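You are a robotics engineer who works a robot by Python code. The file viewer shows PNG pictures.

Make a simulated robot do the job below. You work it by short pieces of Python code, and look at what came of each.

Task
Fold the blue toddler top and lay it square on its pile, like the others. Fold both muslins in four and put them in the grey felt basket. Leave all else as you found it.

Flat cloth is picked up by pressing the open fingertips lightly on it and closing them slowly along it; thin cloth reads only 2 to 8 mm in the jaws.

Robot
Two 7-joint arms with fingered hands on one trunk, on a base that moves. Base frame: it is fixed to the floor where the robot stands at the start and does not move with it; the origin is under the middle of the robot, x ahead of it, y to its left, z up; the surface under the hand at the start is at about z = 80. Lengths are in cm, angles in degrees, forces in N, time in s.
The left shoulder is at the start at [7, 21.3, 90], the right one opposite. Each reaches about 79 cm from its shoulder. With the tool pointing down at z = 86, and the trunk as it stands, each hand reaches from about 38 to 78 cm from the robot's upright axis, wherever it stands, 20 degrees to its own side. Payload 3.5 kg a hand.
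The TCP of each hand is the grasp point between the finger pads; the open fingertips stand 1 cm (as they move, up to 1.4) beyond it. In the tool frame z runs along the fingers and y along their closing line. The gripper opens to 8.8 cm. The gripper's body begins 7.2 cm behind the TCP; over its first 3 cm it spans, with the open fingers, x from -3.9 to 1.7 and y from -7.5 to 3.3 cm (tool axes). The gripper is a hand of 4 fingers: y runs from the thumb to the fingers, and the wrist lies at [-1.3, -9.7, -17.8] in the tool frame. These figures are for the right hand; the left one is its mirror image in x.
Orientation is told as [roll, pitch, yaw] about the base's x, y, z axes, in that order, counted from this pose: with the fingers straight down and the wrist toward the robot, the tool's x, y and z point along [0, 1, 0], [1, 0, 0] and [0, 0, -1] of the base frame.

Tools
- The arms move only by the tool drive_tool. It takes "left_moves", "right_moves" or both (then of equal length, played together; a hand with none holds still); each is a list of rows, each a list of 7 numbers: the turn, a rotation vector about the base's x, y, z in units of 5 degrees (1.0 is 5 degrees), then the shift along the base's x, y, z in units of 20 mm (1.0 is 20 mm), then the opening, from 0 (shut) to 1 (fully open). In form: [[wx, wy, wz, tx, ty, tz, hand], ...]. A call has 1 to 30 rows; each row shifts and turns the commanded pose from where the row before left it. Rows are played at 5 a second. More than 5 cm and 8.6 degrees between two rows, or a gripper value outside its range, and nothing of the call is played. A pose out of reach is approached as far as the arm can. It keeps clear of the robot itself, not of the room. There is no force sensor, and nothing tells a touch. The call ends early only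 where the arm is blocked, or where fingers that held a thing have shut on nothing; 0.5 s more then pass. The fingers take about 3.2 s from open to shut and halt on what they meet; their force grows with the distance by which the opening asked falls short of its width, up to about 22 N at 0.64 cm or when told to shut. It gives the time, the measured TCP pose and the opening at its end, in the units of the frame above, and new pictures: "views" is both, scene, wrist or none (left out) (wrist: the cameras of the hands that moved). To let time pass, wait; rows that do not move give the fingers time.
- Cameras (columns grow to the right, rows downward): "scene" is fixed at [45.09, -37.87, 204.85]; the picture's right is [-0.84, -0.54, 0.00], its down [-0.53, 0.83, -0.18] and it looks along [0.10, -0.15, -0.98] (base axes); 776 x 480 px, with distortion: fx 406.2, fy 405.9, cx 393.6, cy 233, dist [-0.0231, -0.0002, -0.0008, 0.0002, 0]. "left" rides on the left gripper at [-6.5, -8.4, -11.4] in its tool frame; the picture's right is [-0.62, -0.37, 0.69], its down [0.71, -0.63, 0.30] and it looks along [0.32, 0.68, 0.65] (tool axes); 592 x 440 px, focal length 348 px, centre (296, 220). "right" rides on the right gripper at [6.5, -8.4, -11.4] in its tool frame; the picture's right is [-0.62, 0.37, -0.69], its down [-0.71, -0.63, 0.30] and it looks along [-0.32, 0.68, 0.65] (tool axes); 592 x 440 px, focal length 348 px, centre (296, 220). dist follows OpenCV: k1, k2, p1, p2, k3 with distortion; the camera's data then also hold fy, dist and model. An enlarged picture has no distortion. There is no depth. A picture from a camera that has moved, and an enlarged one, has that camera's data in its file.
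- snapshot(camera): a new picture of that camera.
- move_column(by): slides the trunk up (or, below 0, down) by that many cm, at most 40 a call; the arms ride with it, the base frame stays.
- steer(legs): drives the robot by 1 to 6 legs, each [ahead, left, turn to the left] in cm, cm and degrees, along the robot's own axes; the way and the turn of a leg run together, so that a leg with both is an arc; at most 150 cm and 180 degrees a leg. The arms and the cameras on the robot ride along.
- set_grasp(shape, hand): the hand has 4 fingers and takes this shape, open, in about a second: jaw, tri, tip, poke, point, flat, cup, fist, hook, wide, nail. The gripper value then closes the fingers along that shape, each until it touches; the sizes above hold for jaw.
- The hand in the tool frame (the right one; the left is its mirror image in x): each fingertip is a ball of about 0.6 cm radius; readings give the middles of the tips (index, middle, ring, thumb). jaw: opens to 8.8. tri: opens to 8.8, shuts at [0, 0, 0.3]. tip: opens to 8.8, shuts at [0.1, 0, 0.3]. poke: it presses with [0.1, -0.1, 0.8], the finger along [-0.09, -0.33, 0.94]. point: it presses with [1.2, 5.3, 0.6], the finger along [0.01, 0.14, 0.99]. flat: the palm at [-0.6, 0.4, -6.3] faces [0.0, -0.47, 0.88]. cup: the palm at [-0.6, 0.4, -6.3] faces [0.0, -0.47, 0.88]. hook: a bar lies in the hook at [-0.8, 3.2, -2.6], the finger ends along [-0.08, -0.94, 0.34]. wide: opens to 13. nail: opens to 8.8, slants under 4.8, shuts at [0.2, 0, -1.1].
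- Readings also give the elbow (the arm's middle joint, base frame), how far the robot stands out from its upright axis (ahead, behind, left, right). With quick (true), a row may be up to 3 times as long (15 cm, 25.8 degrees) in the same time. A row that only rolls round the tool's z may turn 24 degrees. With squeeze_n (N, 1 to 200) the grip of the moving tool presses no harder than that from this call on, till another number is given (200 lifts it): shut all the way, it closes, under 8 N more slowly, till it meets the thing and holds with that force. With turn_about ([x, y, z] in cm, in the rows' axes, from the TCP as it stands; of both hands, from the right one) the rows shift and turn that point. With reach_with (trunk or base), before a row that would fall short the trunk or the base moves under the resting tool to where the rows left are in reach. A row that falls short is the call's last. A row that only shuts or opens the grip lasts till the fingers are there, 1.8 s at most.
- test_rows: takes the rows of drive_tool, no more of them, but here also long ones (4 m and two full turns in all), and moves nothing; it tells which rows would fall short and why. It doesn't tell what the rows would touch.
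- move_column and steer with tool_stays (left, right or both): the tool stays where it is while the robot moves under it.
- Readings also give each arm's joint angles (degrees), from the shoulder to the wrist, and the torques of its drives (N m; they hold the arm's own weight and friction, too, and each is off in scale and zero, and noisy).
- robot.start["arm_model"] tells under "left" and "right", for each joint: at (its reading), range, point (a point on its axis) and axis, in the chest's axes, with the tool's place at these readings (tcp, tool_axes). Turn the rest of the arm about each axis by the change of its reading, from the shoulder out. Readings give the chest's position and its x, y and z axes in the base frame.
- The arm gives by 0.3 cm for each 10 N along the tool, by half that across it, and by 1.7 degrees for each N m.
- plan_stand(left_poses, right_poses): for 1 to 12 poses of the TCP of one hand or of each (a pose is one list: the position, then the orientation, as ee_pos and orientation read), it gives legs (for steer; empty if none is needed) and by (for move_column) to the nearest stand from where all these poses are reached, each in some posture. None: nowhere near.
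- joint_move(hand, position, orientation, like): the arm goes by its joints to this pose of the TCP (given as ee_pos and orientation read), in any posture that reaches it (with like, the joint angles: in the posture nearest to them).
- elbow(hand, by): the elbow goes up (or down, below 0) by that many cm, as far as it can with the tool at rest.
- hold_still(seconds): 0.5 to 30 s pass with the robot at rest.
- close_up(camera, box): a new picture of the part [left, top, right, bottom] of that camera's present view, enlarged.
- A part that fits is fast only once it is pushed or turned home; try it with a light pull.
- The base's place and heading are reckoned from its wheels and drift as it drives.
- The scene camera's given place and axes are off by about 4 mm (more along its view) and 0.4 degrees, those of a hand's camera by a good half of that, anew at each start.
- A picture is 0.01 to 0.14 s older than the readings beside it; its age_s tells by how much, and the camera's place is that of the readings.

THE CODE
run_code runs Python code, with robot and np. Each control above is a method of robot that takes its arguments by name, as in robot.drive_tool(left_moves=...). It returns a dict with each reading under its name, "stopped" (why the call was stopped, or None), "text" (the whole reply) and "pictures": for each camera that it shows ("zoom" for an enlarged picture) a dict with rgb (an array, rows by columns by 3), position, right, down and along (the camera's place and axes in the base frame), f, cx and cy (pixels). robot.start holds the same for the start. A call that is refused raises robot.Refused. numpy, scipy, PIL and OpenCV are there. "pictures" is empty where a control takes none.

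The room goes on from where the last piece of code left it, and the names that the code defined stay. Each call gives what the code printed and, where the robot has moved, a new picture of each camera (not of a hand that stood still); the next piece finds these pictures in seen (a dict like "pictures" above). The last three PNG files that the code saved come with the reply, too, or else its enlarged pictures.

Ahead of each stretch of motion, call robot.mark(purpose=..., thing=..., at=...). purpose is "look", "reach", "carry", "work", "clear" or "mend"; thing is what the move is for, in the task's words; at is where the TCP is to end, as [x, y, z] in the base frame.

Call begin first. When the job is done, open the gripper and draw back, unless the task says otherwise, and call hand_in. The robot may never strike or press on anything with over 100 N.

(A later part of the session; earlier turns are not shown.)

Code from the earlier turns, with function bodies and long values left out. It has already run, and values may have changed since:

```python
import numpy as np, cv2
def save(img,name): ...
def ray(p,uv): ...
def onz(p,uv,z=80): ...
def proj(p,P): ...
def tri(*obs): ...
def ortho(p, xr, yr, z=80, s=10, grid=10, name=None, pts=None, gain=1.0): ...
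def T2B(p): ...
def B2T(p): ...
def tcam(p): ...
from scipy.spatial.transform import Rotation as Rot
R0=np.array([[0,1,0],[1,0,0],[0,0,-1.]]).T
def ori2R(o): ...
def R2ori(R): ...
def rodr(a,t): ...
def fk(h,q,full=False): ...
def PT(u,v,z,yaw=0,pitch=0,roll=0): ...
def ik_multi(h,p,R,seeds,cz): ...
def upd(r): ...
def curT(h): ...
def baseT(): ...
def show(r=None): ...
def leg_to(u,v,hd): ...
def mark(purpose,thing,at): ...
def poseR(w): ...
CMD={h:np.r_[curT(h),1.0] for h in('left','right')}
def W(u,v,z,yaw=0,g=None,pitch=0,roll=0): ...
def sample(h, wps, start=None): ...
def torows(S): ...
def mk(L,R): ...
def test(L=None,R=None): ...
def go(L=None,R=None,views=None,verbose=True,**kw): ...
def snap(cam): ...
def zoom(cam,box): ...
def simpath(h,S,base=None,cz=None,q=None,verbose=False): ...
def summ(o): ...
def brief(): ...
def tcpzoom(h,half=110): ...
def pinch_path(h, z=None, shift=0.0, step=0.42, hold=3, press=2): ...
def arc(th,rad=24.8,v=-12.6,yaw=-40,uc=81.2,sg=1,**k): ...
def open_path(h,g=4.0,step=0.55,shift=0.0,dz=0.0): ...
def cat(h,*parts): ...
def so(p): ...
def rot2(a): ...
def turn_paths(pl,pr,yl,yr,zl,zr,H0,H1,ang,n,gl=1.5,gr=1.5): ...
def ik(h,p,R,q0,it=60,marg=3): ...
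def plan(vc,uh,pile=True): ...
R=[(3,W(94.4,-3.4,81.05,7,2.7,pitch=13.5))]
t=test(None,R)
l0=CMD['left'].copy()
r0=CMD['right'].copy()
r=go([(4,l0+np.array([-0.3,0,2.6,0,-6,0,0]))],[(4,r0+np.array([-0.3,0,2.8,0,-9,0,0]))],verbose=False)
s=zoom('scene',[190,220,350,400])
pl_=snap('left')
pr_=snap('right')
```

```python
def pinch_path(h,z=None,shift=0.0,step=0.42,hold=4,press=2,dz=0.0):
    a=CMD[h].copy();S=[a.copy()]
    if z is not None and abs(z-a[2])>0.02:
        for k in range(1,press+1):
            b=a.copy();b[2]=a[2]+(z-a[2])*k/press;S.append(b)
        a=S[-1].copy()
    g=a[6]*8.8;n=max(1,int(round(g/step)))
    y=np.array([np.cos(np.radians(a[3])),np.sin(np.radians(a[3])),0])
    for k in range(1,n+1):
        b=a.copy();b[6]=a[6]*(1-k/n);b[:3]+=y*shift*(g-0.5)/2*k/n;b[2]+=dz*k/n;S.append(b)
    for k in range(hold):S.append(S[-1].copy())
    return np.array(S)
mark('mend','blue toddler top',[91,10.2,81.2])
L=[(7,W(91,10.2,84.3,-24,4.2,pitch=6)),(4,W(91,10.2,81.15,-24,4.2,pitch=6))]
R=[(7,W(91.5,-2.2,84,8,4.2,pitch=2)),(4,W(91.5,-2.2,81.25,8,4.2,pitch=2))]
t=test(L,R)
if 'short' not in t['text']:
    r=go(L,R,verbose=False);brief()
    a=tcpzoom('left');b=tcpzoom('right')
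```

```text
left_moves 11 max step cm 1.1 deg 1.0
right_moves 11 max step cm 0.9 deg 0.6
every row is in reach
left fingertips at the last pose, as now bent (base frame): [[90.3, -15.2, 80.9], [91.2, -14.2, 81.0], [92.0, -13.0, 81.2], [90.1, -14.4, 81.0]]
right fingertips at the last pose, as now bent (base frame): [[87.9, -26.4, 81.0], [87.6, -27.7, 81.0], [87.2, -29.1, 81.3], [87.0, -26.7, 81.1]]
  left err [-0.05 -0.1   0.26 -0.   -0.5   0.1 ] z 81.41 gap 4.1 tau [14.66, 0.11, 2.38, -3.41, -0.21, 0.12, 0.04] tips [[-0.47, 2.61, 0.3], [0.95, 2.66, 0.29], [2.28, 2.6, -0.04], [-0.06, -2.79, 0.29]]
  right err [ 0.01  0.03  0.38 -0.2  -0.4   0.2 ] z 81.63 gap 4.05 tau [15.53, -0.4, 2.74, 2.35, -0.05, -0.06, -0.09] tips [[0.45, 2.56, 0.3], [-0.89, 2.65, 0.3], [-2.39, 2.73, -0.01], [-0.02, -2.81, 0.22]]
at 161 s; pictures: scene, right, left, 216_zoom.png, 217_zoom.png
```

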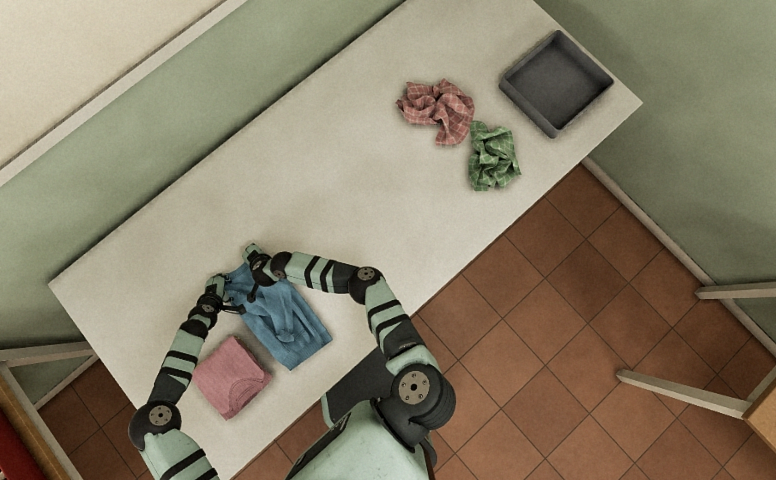

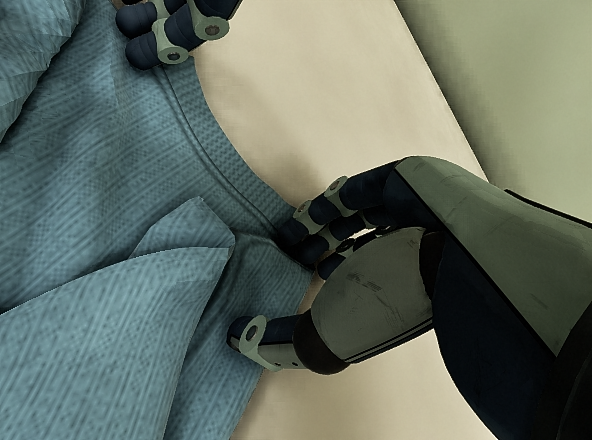

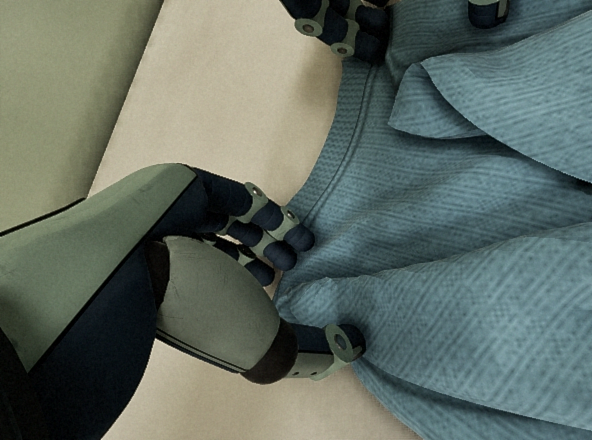

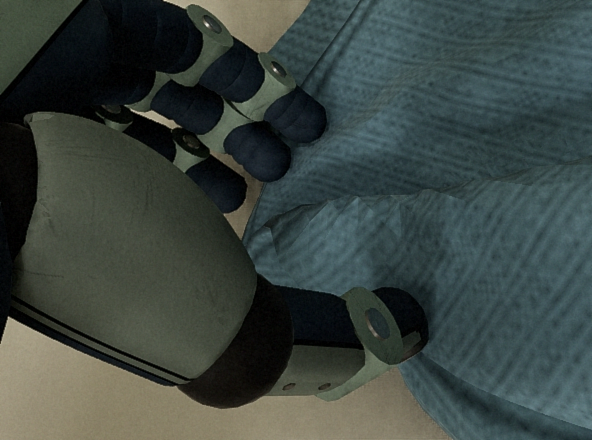

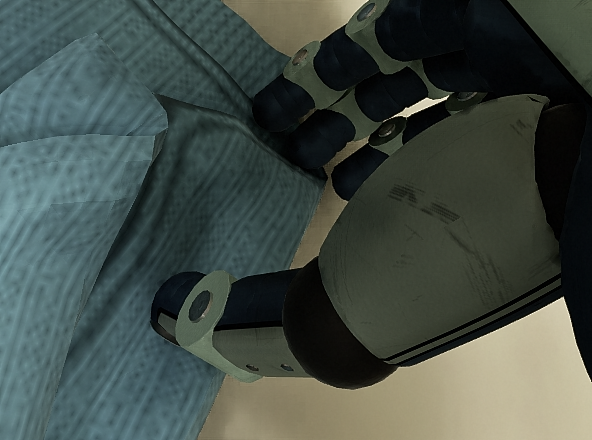

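```python
r=go(pinch_path('left',81.0,shift=-0.5,dz=-0.25),pinch_path('right',81.2,shift=-0.5,dz=-0.1),verbose=False,squeeze_n=16);brief()
a=tcpzoom('left');b=tcpzoom('right')
```

```text
left err [ 0.2  -0.16  0.49 -0.   -0.7   0.1 ] z 81.24 gap 0.88 tau [10.76, 1.02, 0.81, -1.71, 0.78, -0.26, -0.02] tips [[-0.63, 1.16, 0.25], [0.92, 0.97, 0.3], [2.33, 0.69, 0.07], [-0.16, -0.31, 0.04]]
  right err [ 0.11  0.05  0.45 -0.2  -0.5   0.3 ] z 81.55 gap 0.85 tau [13.88, 0.56, 2.53, 2.12, 0.36, 0.2, -0.12] tips [[0.59, 1.11, 0.3], [-0.91, 1.0, 0.32], [-2.35, 0.51, 0.0], [0.1, -0.28, -0.06]]
at 166 s; pictures: scene, right, left, 220_zoom.png, 221_zoom.png
```

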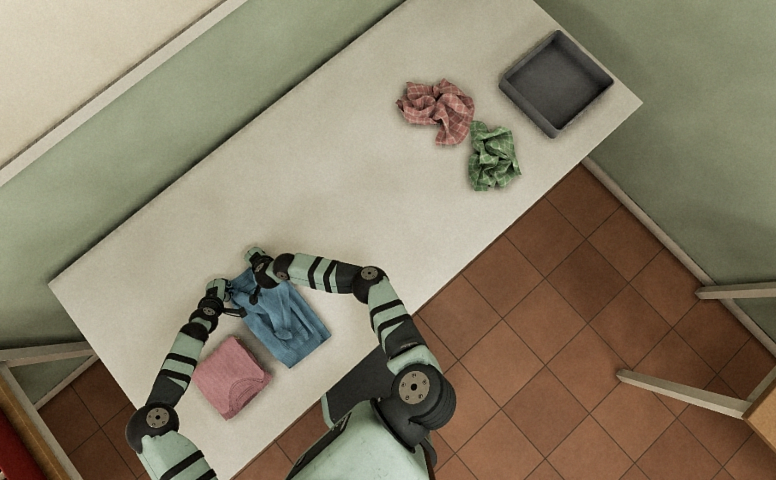

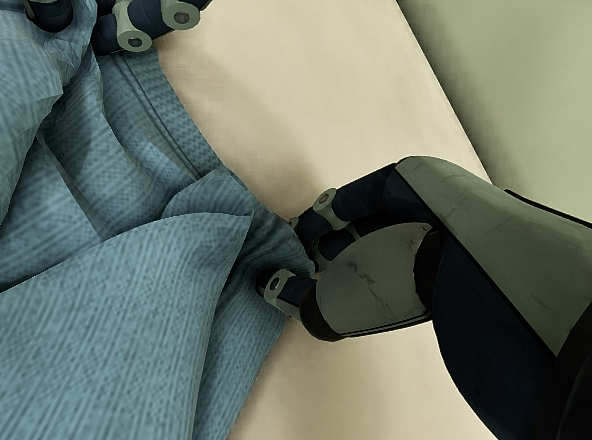

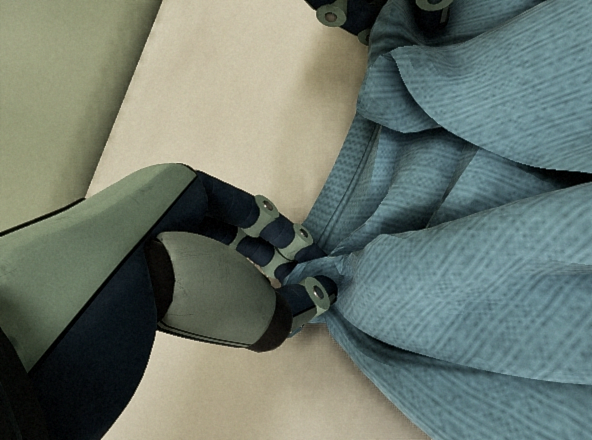

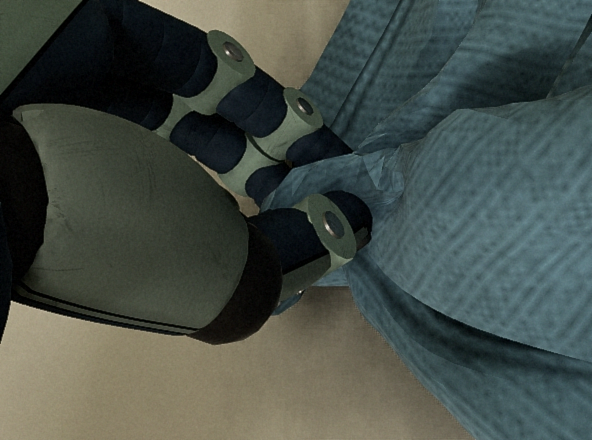

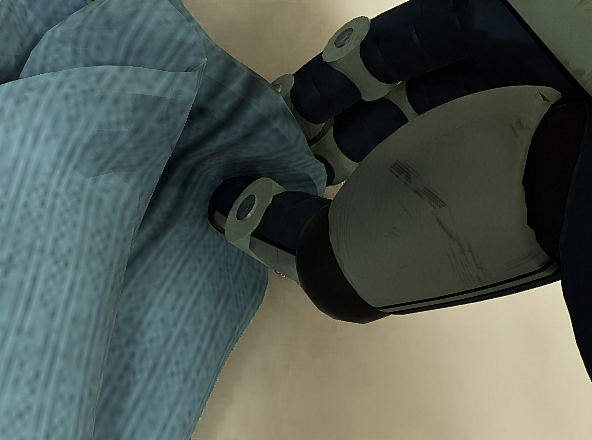

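```python
print(CMD)
mark('work','blue toddler top',[68,10.5,85.5])
L=[(3,W(89.8,10.55,84,-24,pitch=2)),(4,W(86,10.55,88.6,-24,pitch=-5)),(5,W(78.5,10.55,91.6,-24,pitch=-15))]
R=[(3,W(90.2,-2.3,84.4,10,pitch=0)),(4,W(86.3,-2.3,89,14,pitch=-5)),(5,W(78.5,-2.3,92,18,pitch=-15))]
t=test(L,R)
if 'short' not in t['text']:
    r=go(L,R)
    s=zoom('scene',[190,220,350,400])
    ortho(so(s),(52,104),(-15,40),z=80.6,s=15,grid=5,name='o.png',gain=1.2)
```

```text
{'left': array([ 90.15497045,  10.57623139,  80.75      , -24.        ,   6.        ,   0.        ,   0.        ]), 'right': array([90.58400204, -2.32873512, 81.1       ,  8.        ,  2.        ,  0.        ,  0.        ])}
left_moves 12 max step cm 2.1 deg 2.6
right_moves 12 max step cm 2.2 deg 2.8
every row is in reach
left fingertips at the last pose, as now bent (base frame): [[78.9, -12.1, 91.6], [79.8, -10.9, 91.6], [80.5, -9.6, 91.7], [78.0, -10.8, 91.5]]
right fingertips at the last pose, as now bent (base frame): [[76.0, -22.8, 92.0], [76.0, -24.3, 92.0], [75.6, -25.7, 92.2], [74.6, -23.3, 92.0]]
t 168.8 base [30.8  4.2 -0.5] chest z 124.84
  left [ 78.44  10.54  91.6  -24.1  -14.9    0.1 ] gap 0.53 q [104.6, 24.3, 33.1, 120.2, -0.4, 51.7, -52.0] tau [12.58, 1.17, 3.52, -1.51, -0.49, 0.59, 0.1] elb [ 65.  36. 129.]
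     tips [[-0.4, 0.96, 0.42], [0.86, 0.85, 0.32], [2.29, 0.34, 0.01], [-0.14, -0.36, 0.11]]
  right [ 78.41  -2.37  92.07  18.   -14.9    0.2 ] gap 0.65 q [44.5, 42.0, 109.0, 120.3, 22.1, 62.3, -93.8] tau [12.2, 2.25, 4.89, 3.94, -0.77, 0.13, 0.04] elb [ 55. -35. 109.]
     tips [[0.52, 1.06, 0.27], [-0.91, 1.0, 0.32], [-2.29, 0.55, -0.04], [0.19, -0.26, 0.08]]
  err left [-0.06 -0.01  0.   -0.1   0.1   0.1 ]
  err right [-0.09 -0.07  0.07  0.    0.1   0.2 ]
at 169 s; pictures: scene, right, left, o.png
```

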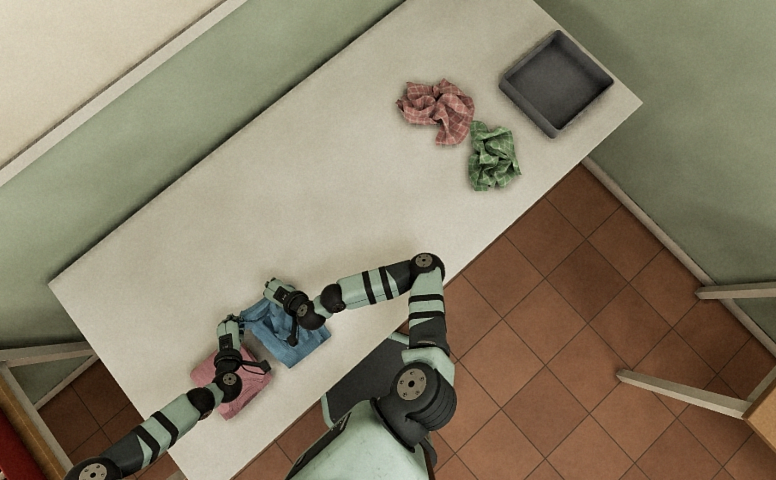

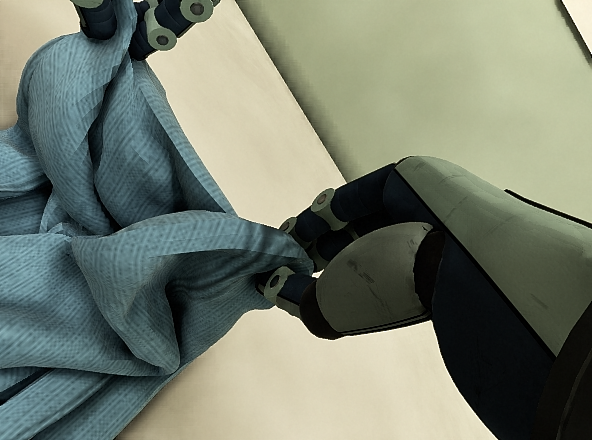

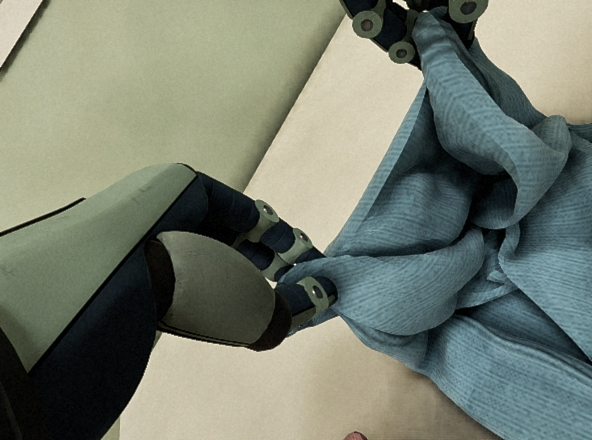

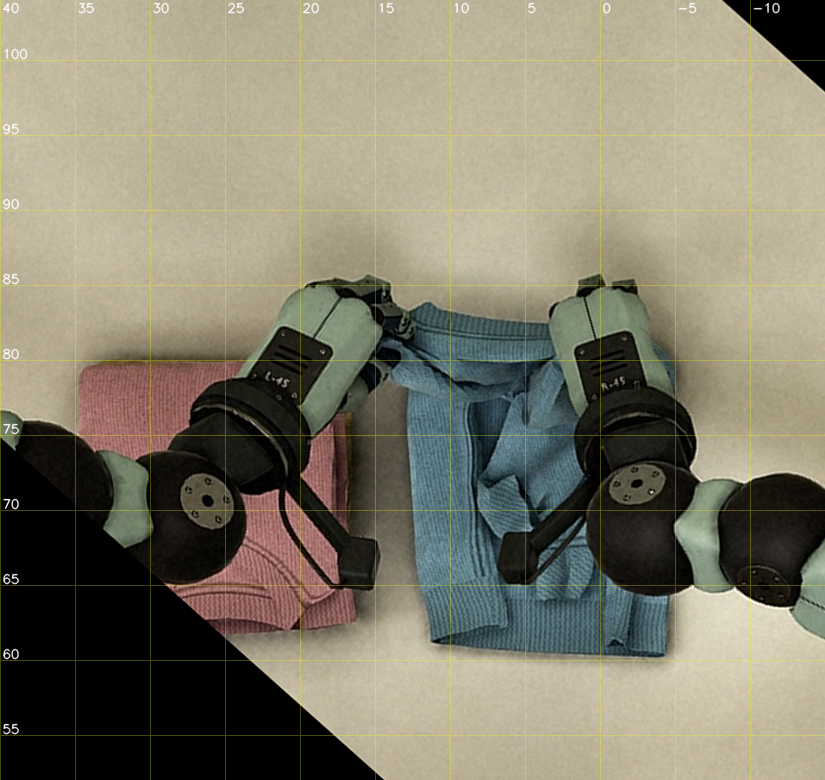

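```python
lg=leg_to(25,8,0);print(lg)
r=upd(robot.steer(legs=[lg],tool_stays='both'))
r=upd(robot.elbow(hand='right',by=18));show(r)
for h in CMD: CMD[h][:6]=curT(h)
L=[(5,W(71.5,10.5,89.6,-24,pitch=-26)),(5,W(67.5,10.5,85.6,-24,pitch=-36))]
R=[(5,W(71.3,-2.3,90,20,pitch=-26)),(5,W(66.8,-2.3,85.8,20,pitch=-36))]
t=test(L,R)
```

```text
[-5.8, 3.8, 0.5]
t 173.3 base [25.2  8.   0. ] chest z 124.84
  left [ 78.45  10.52  91.62 -24.1  -14.8    0.  ] gap 0.53 q [101.7, 17.1, 41.1, 105.3, 10.3, 42.4, -44.1] tau [14.72, 1.46, 3.96, -1.92, -0.36, 0.76, 0.11] elb [ 61.  36. 129.]
     tips [[-0.4, 0.96, 0.42], [0.86, 0.85, 0.32], [2.29, 0.34, 0.01], [-0.14, -0.36, 0.11]]
  right [ 78.55  -2.3   92.06  18.4  -14.9   -0.2 ] gap 0.65 q [101.5, 31.7, 41.2, 110.9, 7.7, 43.9, -52.9] tau [16.52, 0.51, 4.46, -0.17, -0.59, 0.51, -0.04] elb [ 58. -27. 128.]
     tips [[0.69, 1.06, 0.32], [-0.91, 1.0, 0.32], [-2.29, 0.55, -0.04], [0.19, -0.26, 0.08]]
left_moves 10 max step cm 1.9 deg 2.9
right_moves 10 max step cm 2.0 deg 3.0
every row is in reach
left fingertips at the last pose, as now bent (base frame): [[68.4, -9.0, 85.9], [69.2, -7.9, 85.9], [69.7, -6.5, 85.8], [67.6, -7.9, 85.3]]
right fingertips at the last pose, as now bent (base frame): [[64.6, -19.4, 86.1], [64.7, -21.0, 86.1], [64.2, -22.5, 86.1], [63.4, -20.0, 85.6]]
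at 173 s; pictures: scene
```

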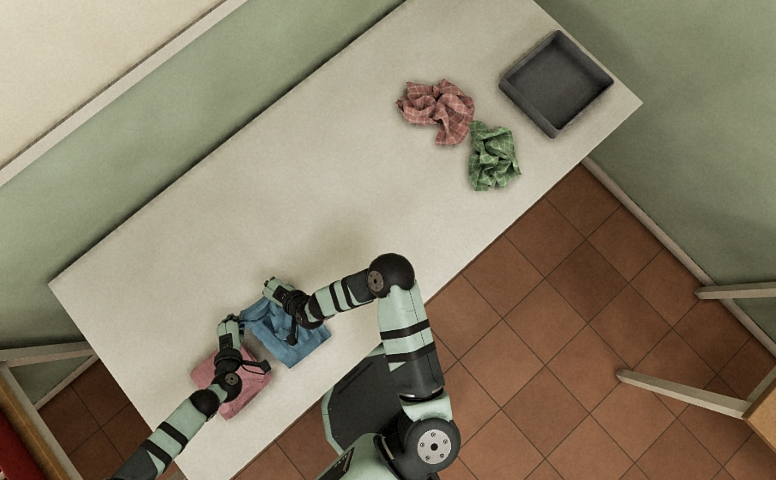

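```python
mark('work','blue toddler top',[67.5,10.5,85.6])
r=go(L,R)
s=zoom('scene',[220,260,360,400])
ortho(so(s),(52,92),(-15,30),z=82,s=18,grid=5,name='o.png',gain=1.2)
```

```text
t 177.0 base [25.2  8.   0. ] chest z 124.76
  left [ 67.56  10.52  85.57 -24.   -35.8    0.  ] gap 0.53 q [43.9, 31.9, 61.1, 108.4, -69.1, 37.5, -143.9] tau [8.31, 1.42, 3.03, 2.99, -0.7, -0.18, 0.08] elb [ 49.  43. 105.]
     tips [[-0.4, 0.96, 0.42], [0.86, 0.85, 0.32], [2.29, 0.34, 0.01], [-0.14, -0.36, 0.11]]
  right [ 66.75  -2.38  85.8   19.5  -36.1    0.1 ] gap 0.62 q [53.7, 36.8, 41.7, 112.3, -84.3, 37.1, -139.7] tau [10.31, 1.91, 2.16, 3.21, -0.93, -0.51, 0.08] elb [ 51. -29. 108.]
     tips [[0.63, 1.09, 0.43], [-0.91, 1.0, 0.32], [-2.29, 0.55, -0.04], [0.18, -0.24, -0.03]]
  err left [ 0.06  0.02 -0.03 -0.    0.2   0.  ]
  err right [-0.05 -0.08  0.   -0.5  -0.1   0.1 ]
at 177 s; pictures: scene, right, left, o.png
```

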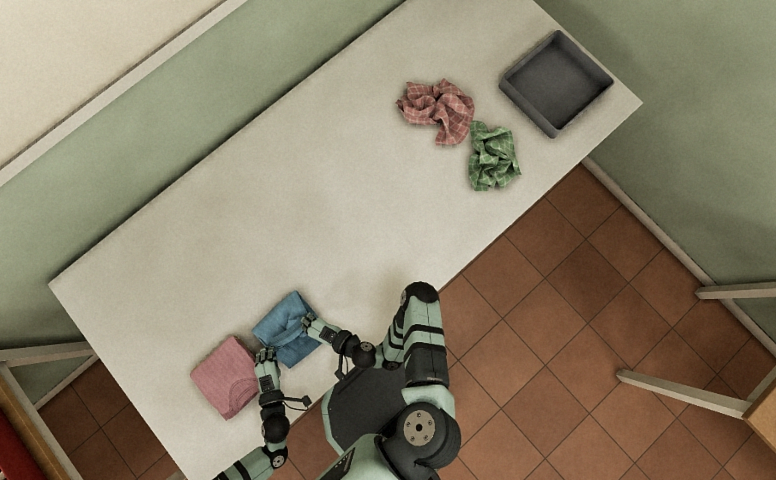

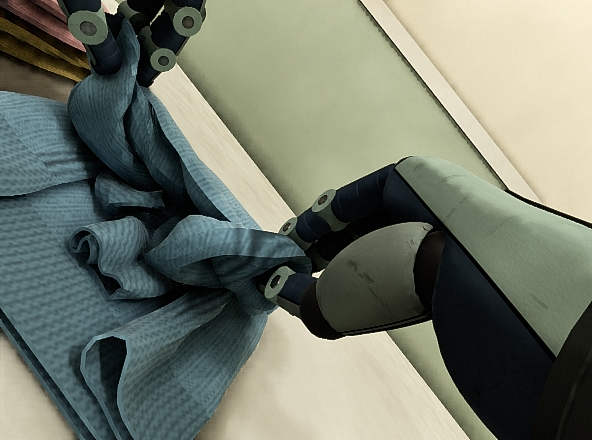

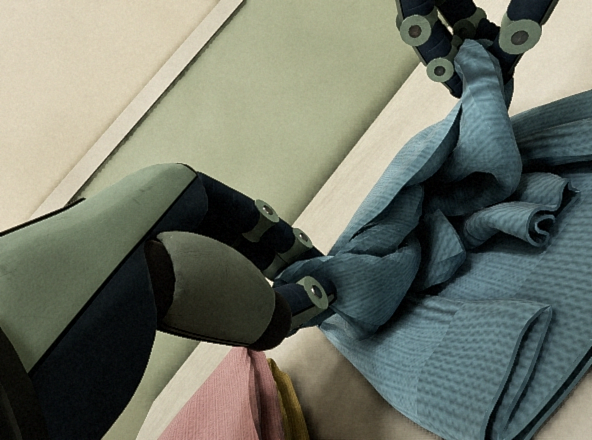

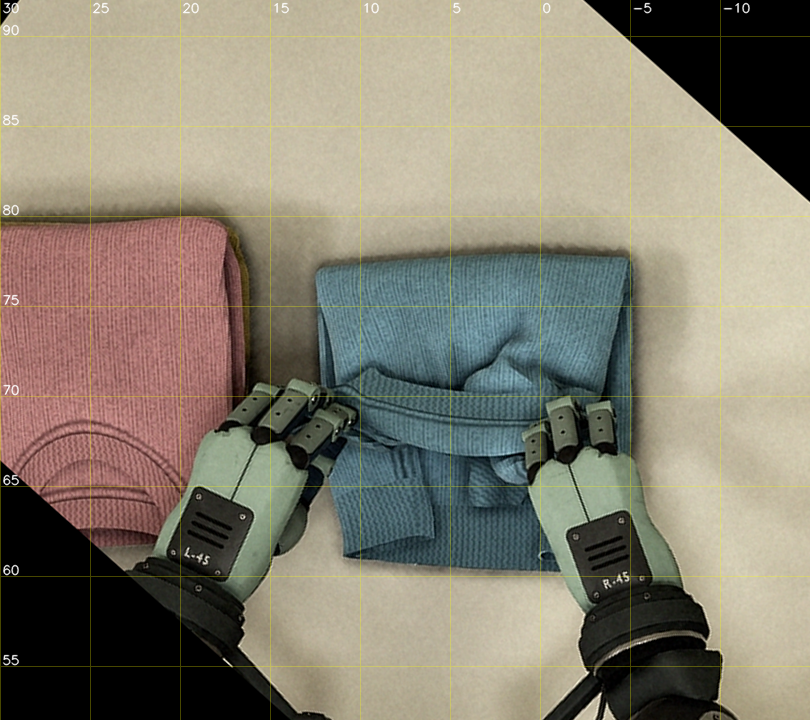

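```python
L=[(3,W(67.0,10.4,84.2,-24,0,pitch=-32)),(8,W(65.2,10.7,84.2,-22,4.4,pitch=-14))]
R=[(3,W(66.4,-2.3,84.4,20,0,pitch=-32)),(8,W(64.6,-2.6,84.4,20,4.4,pitch=-14))]
t=test(L,R)
if 'short' not in t['text']:
    r=go(L,R)
    s=zoom('scene',[220,260,360,400])
    ortho(so(s),(52,92),(-15,30),z=82,s=18,grid=5,name='o.png',gain=1.2)
```

```text
left_moves 11 max step cm 0.7 deg 3.0
right_moves 11 max step cm 0.7 deg 3.0
every row is in reach
left fingertips at the last pose, as now bent (base frame): [[66.3, -8.1, 84.1], [67.0, -7.0, 84.2], [67.5, -5.6, 84.2], [65.4, -7.0, 84.0]]
right fingertips at the last pose, as now bent (base frame): [[62.5, -19.2, 84.3], [62.5, -20.7, 84.3], [62.1, -22.2, 84.5], [61.2, -19.7, 84.3]]
t 179.8 base [25.2  8.   0. ] chest z 124.9
  left [ 65.21  10.75  84.25 -22.   -13.9    0.  ] gap 4.15 q [50.0, 35.9, 69.8, 117.5, -33.4, 62.1, -121.8] tau [9.57, 1.07, 3.75, 3.03, -0.44, -0.02, 0.08] elb [ 51.  44. 108.]
     tips [[-0.47, 2.71, 0.44], [0.92, 2.83, 0.29], [2.31, 2.81, 0.08], [0.01, -2.87, 0.34]]
  right [ 64.56  -2.64  84.43  19.7  -14.    -0.2 ] gap 4.25 q [63.5, 45.3, 49.8, 123.2, -42.2, 56.7, -116.4] tau [11.53, 1.47, 3.4, 3.9, -0.74, -0.25, 0.03] elb [ 51. -33. 113.]
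     tips [[0.48, 2.84, 0.28], [-0.85, 2.78, 0.28], [-2.4, 2.83, 0.0], [-0.01, -2.84, 0.16]]
  err left [ 0.01  0.05  0.05 -0.    0.1   0.  ]
  err right [-0.04 -0.04  0.03 -0.3   0.   -0.2 ]
at 180 s; pictures: scene, right, left, o.png
```

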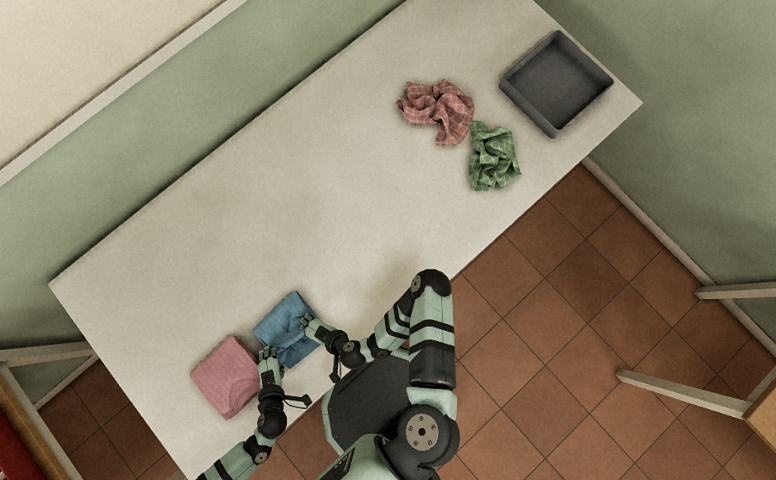

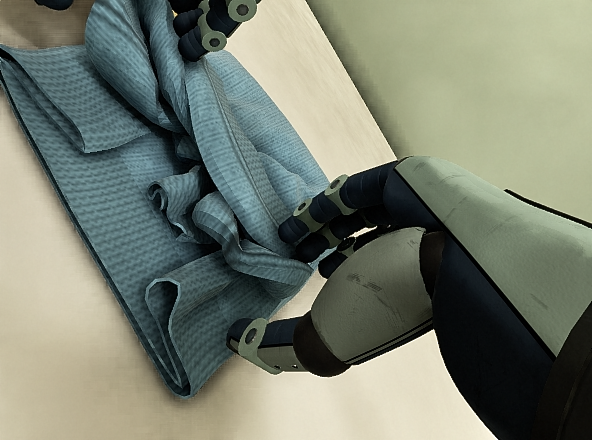

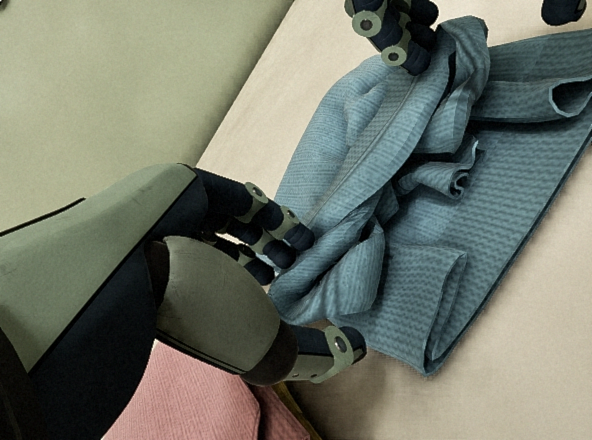

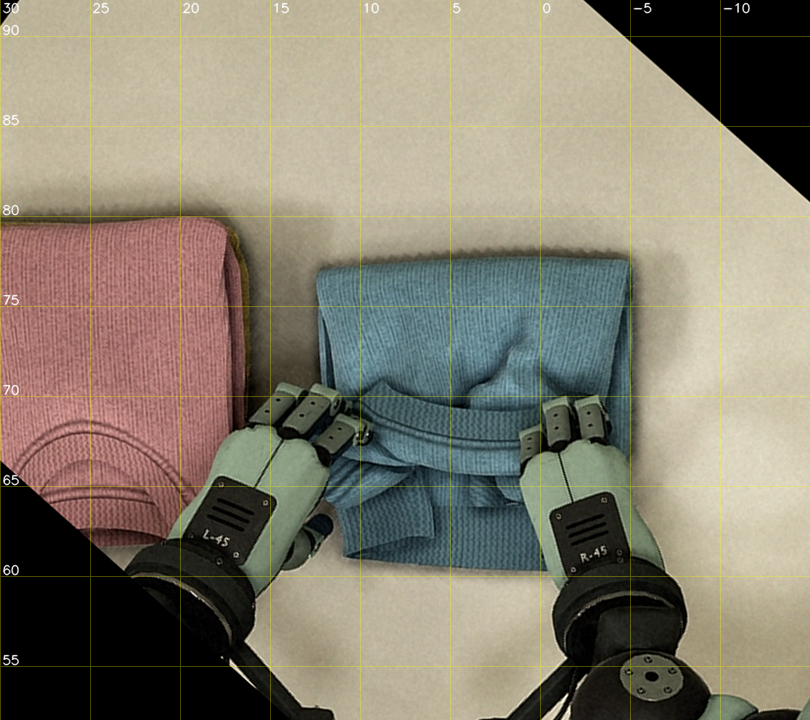

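```python
a=zoom('right',[130,10,370,300]);b=zoom('left',[250,10,500,330]);c=zoom('scene',[245,285,335,370])
```

```text
at 180 s; pictures: 238_zoom.png, 239_zoom.png, 240_zoom.png
```

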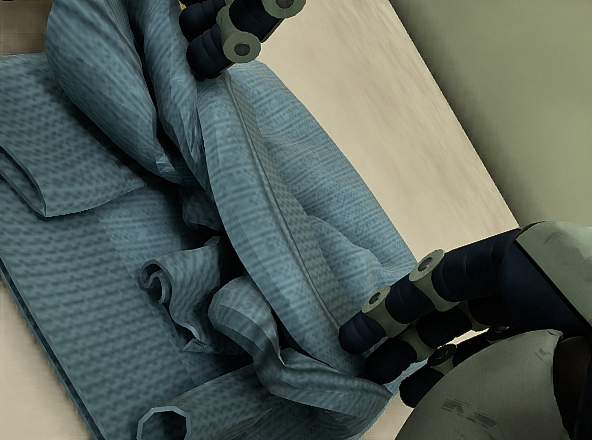

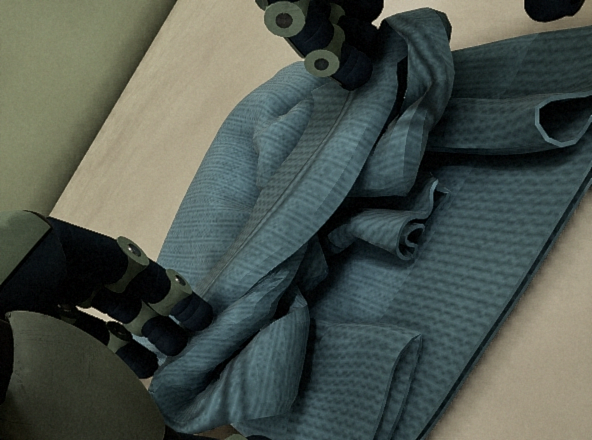

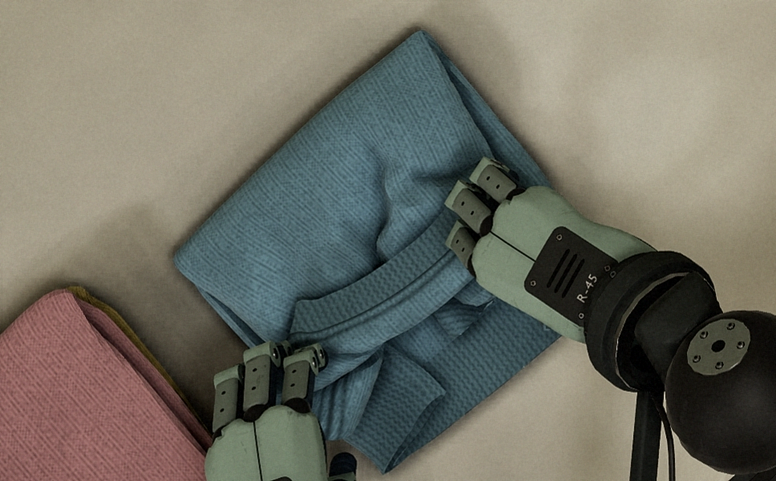

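```python
def onu(p,uv,u):
    o,d=ray(p,uv); return (o+d*(u-o[0])/d[0]).round(1)
print('seam',onu(a,(285,225),67.3),onu(b,(285,195),67.3))
print('edge',onu(a,(313,230),69.1),onu(b,(265,185),69.1))
print('apex',onu(a,(240,255),65.7),onu(b,(320,222),65.7))
print('pucker',tri((so(c),(388,250)),(a,(322,215))), tri((so(c),(388,250)),(b,(255,165))))
print('fold top',onu(a,(345,160),76),onu(b,(200,170),76))
print('hem corner L',tri((so(c),(386,472)),(snap('left'),(428,378))))
```

```text
seam [67.3  3.3 84.6] [67.3  3.9 84. ]
edge [69.1  3.  84.4] [69.1  3.5 83.9]
apex [65.7  3.1 83.5] [65.7  4.4 83.2]
pucker (array([69.28,  3.11, 84.93]), [0.13, 0.13]) (array([69.34,  3.06, 84.57]), [0.01, 0.01])
fold top [76.   6.  84.2] [76.   2.9 83.7]
hem corner L (array([61.15, 11.31, 80.23]), [0.07, 0.07])
at 180 s; pictures: none, as the robot has not moved
```

```python
def FP(fu,fv,fz,yaw,g,pitch,tip='f'):
    # pose that puts the fingers' line (or the thumb) at the given point
    R=Rot.from_euler('xyz',[0,pitch,yaw],degrees=True).as_matrix()@R0
    off=R@np.array([0,(g+1.2)/2*(1 if tip=='f' else -1),0.3])
    return W(fu-off[0],fv-off[1],fz-off[2],yaw,g,pitch)
mark('work','blue toddler top',[58,9.5,85])
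def sweep(v,yaw):
    return [(3,FP(68.6,v,86.4,yaw,5,-6)),(4,FP(72.2,v,85.8,yaw,6,8)),(3,FP(72.4,v,83.0,yaw,6,12))],[(4,FP(69.6,v,83.2,yaw,6,12)),(3,FP(67,v,84.4,yaw,6,10)),(3,FP(64,v,84.2,yaw,6,8)),(3,FP(61.3,v,83.7,yaw,6,6))]
L1,L2=sweep(8.2,-26);R1,R2=sweep(0.2,26)
t=test(L1+L2,R1+R2)
if 'short' not in t['text']:
    r=go(L1,R1)
    a=zoom('right',[130,10,400,330]);b=zoom('left',[220,10,500,330]);c=zoom('scene',[245,285,335,370])
```

```text
left_moves 23 max step cm 1.2 deg 4.0
right_moves 23 max step cm 1.2 deg 4.3
every row is in reach
left fingertips at the last pose, as now bent (base frame): [[60.3, -8.3, 83.7], [61.3, -7.4, 83.8], [62.2, -6.3, 84.0], [56.5, -4.3, 84.4]]
right fingertips at the last pose, as now bent (base frame): [[58.1, -16.0, 83.8], [58.4, -17.4, 83.8], [58.7, -18.8, 84.1], [52.8, -17.5, 84.4]]
t 182.5 base [25.2  8.   0. ] chest z 124.83
  left [ 69.31   9.69  84.07 -25.7   12.1    0.2 ] gap 6.03 q [49.0, 19.5, 114.6, 93.9, 71.9, 51.9, -67.3] tau [12.44, 0.09, 4.65, 2.3, -0.35, 0.37, 0.06] elb [ 54.  37. 107.]
     tips [[-0.46, 3.59, 0.42], [0.86, 3.49, 0.36], [2.41, 3.6, 0.1], [0.01, -3.62, 0.28]]
  right [69.23 -1.35 84.04 25.8  11.5  -0.1 ] gap 5.88 q [79.0, 33.3, 70.6, 105.4, 46.5, 32.4, -53.9] tau [15.72, 0.96, 4.72, 1.61, -0.47, 0.21, -0.06] elb [ 58. -27. 119.]
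     tips [[0.42, 3.66, 0.34], [-0.91, 3.7, 0.32], [-2.33, 3.63, 0.01], [0.06, -3.58, 0.21]]
  err left [ 0.01 -0.02  0.03  0.3   0.1   0.2 ]
  err right [-0.06 -0.04 -0.   -0.2  -0.5  -0.1 ]
at 183 s; pictures: scene, right, left, 244_zoom.png, 245_zoom.png, 246_zoom.png
```

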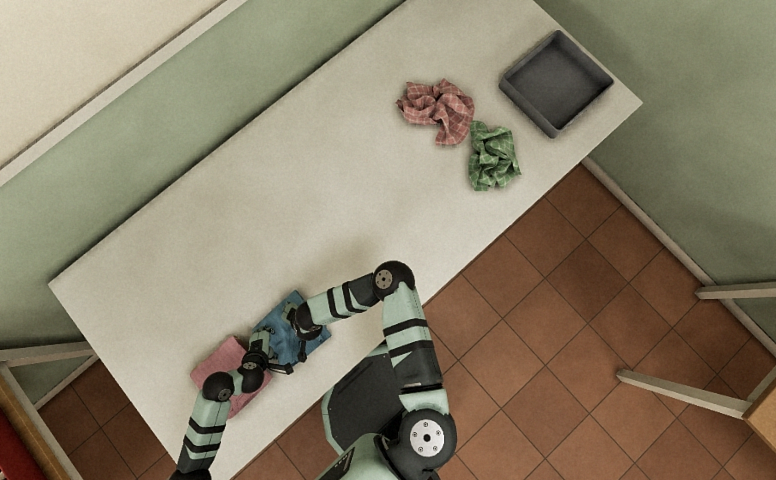

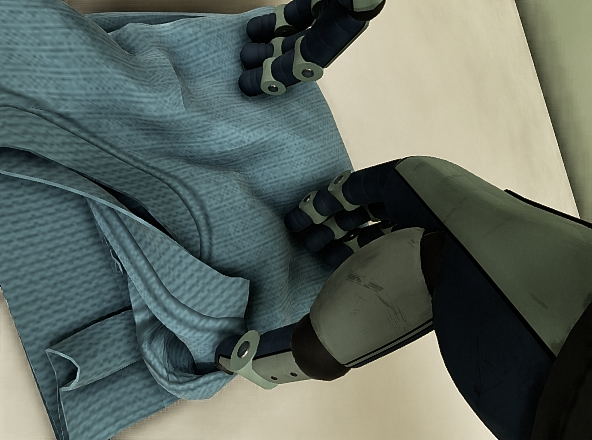

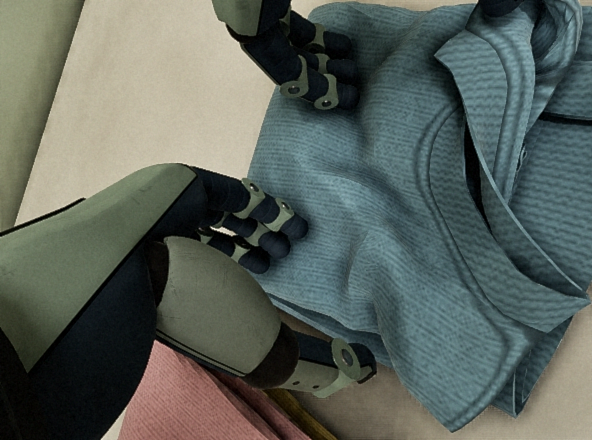

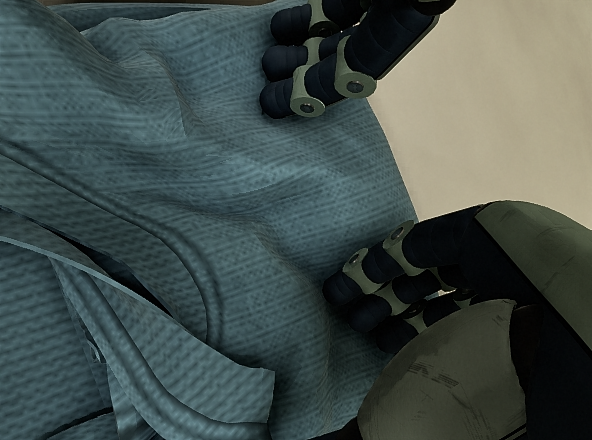

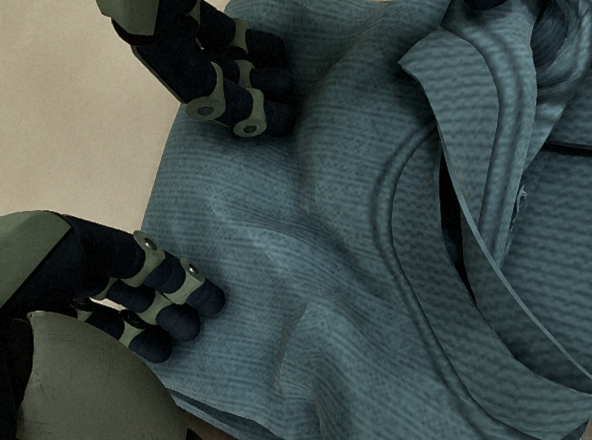

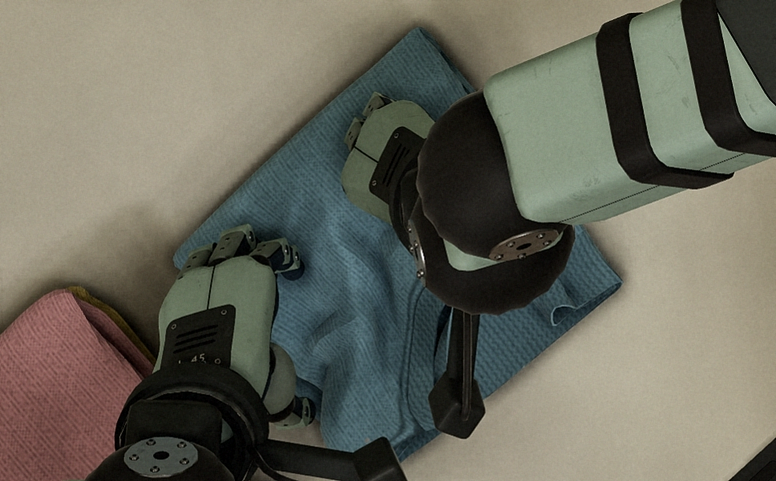

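```python
L=[(4,W(69,10.5,88,-26,6,pitch=6)),(8,W(68,14,89.5,-30,6,pitch=0))]
R=[(3,FP(71,0,84.7,26,6,12)),(4,FP(66.5,-0.3,85.0,26,6,10)),(3,FP(63.3,-0.5,84.0,26,6,8)),(2,FP(61.3,-0.6,83.6,26,6,6)),(5,W(61,-5,88.5,30,6,pitch=0))]
t=test(L,R)
if 'short' not in t['text']:
    r=go(L,R)
    c=zoom('scene',[245,285,335,370])
    ortho(so(c),(54,84),(-10,20),z=82.5,s=24,grid=5,name='o.png',gain=1.2)
```

```text
left_moves 17 max step cm 1.4 deg 2.0
right_moves 17 max step cm 1.7 deg 1.9
every row is in reach
left fingertips at the last pose, as now bent (base frame): [[71.5, -7.7, 89.1], [72.4, -6.6, 89.2], [73.5, -5.6, 89.4], [66.8, -2.2, 89.2]]
right fingertips at the last pose, as now bent (base frame): [[60.7, -19.9, 88.2], [61.0, -21.2, 88.2], [61.4, -22.6, 88.5], [53.8, -22.1, 88.3]]
t 186.4 base [25.2  8.   0. ] chest z 124.79
  left [ 68.01  14.01  89.53 -30.     0.     0.1 ] gap 6.03 q [52.6, 38.2, 109.5, 118.0, 60.2, 49.5, -68.6] tau [11.14, 1.57, 4.93, 1.54, -0.5, 0.42, 0.11] elb [ 52.  45. 111.]
     tips [[-0.46, 3.59, 0.42], [0.86, 3.49, 0.36], [2.41, 3.6, 0.1], [0.01, -3.62, 0.28]]
  right [60.9  -5.03 88.51 29.8   0.   -0.2 ] gap 5.88 q [78.1, 56.1, 64.6, 135.0, 27.2, 49.7, -72.3] tau [10.87, 0.68, 3.99, 2.61, -0.66, 0.22, 0.07] elb [ 50. -36. 120.]
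     tips [[0.42, 3.66, 0.34], [-0.91, 3.7, 0.32], [-2.33, 3.63, 0.01], [0.06, -3.58, 0.21]]
  err left [ 0.01  0.01  0.03 -0.    0.    0.1 ]
  err right [-0.1  -0.03  0.01 -0.2   0.   -0.2 ]
at 186 s; pictures: scene, right, left, o.png
```

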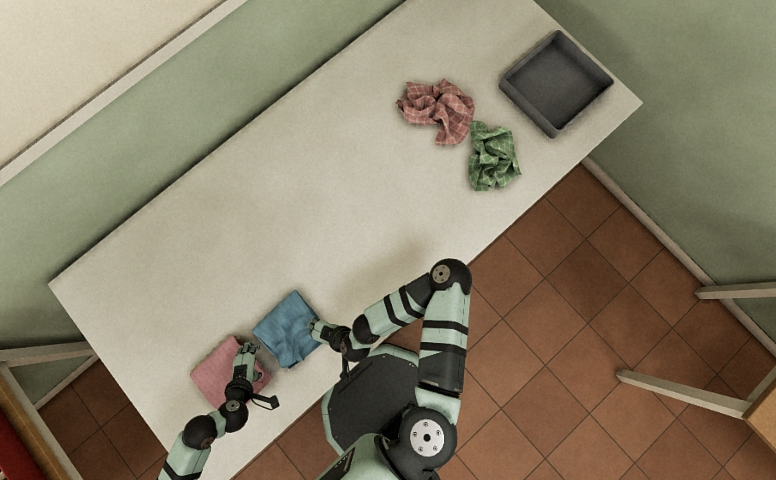

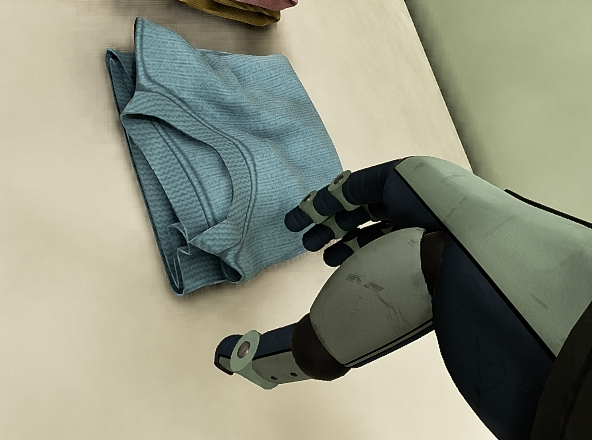

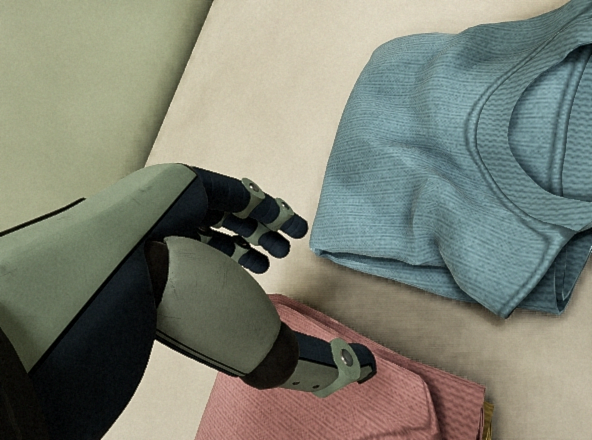

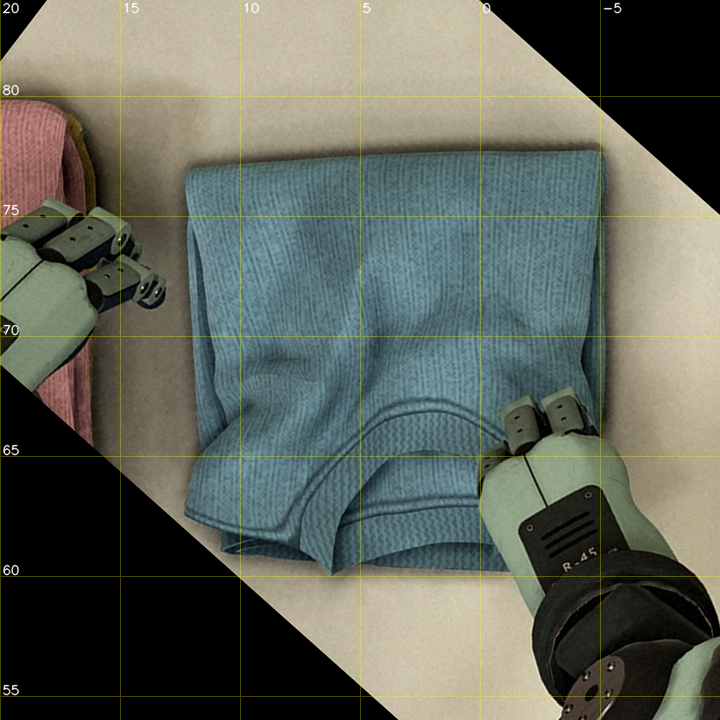

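```python
mark('reach','blue toddler top',[68.6,-4,81.7])
R=[(6,FP(66,-8.5,86,60,4.2,-12,'t')),(6,FP(68.6,-6.4,83.3,88,3.8,-24,'t'))]
Rf=[(3,FP(68.6,-6,80.6,88,3.8,-24,'t')),(4,FP(68.6,-10,81,88,0,-24,'t')),(4,FP(68.6,-10,90,88,0,-24,'t')),(8,FP(70.6,18,90,88,0,-24,'t')),(3,FP(70.6,18,85,88,0,-24,'t'))]
L=[(12,W(68.6,13,89,-80,4,pitch=-10))]
Lf=[(7,FP(68.6,7,80.6,-88,3.8,-24,'t')),(4,FP(68.6,5,90,-88,0,-24,'t')),(8,FP(70.6,33,90,-88,0,-24,'t')),(3,FP(70.6,33,85,-88,0,-24,'t'))]
t=test(L+Lf,R+Rf)
if 'short' not in t['text']:
    r=go(L,R)
    ortho(snap('right'),(56,82),(-14,12),z=80.7,s=25,grid=2,name='or.png',gain=1.2)
    c=zoom('scene',[180,270,350,430])
    ortho(so(c),(54,88),(-12,40),z=82,s=16,grid=5,name='o.png',gain=1.2)
```

```text
left_moves 34 max step cm 5.2 deg 5.9
right_moves 34 max step cm 5.2 deg 7.1
rows -> [1, 2, 3, 5, 6, 7, 8, 9, 10, 11, 12, 14, 15, 16, 17, 18, 19, 20, 22, 23, 24, 25, 26, 27, 28, 29, 31, 32, 33, 34]
every row is in reach
left fingertips at the last pose, as now bent (base frame): [[75.5, 9.2, 86.7], [76.9, 9.0, 86.7], [78.4, 8.6, 86.9], [77.6, 15.5, 83.8]]
right fingertips at the last pose, as now bent (base frame): [[73.5, 2.1, 86.7], [74.8, 1.7, 86.7], [76.1, 1.1, 87.0], [71.9, -4.3, 83.8]]
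t 189.9 base [25.2  8.   0. ] chest z 124.76
  left [ 68.7   13.08  89.05 -80.1  -10.2   -0.1 ] gap 4.1 q [54.3, 43.2, 108.7, 101.4, 47.0, 0.1, -126.8] tau [12.16, 2.33, 5.97, 1.69, -0.56, -0.03, 0.16] elb [ 52.  47. 112.]
     tips [[-0.43, 2.74, 0.36], [0.89, 2.76, 0.36], [2.36, 2.72, 0.16], [-0.08, -2.63, 0.26]]
  right [ 68.6   -4.3   84.56  87.8  -24.    -0.1 ] gap 3.8 q [72.8, 48.9, 62.0, 87.2, 4.7, -35.5, -129.0] tau [15.83, 2.1, 4.54, 1.34, -0.79, -0.28, 0.08] elb [ 52. -34. 117.]
     tips [[0.5, 2.5, 0.31], [-0.88, 2.57, 0.2], [-2.42, 2.53, -0.04], [0.04, -2.55, 0.33]]
  err left [ 0.1   0.08  0.05 -0.1  -0.2  -0.1 ]
  err right [-0.07 -0.06 -0.03 -0.2  -0.   -0.1 ]
at 190 s; pictures: scene, right, left, or.png, o.png
```

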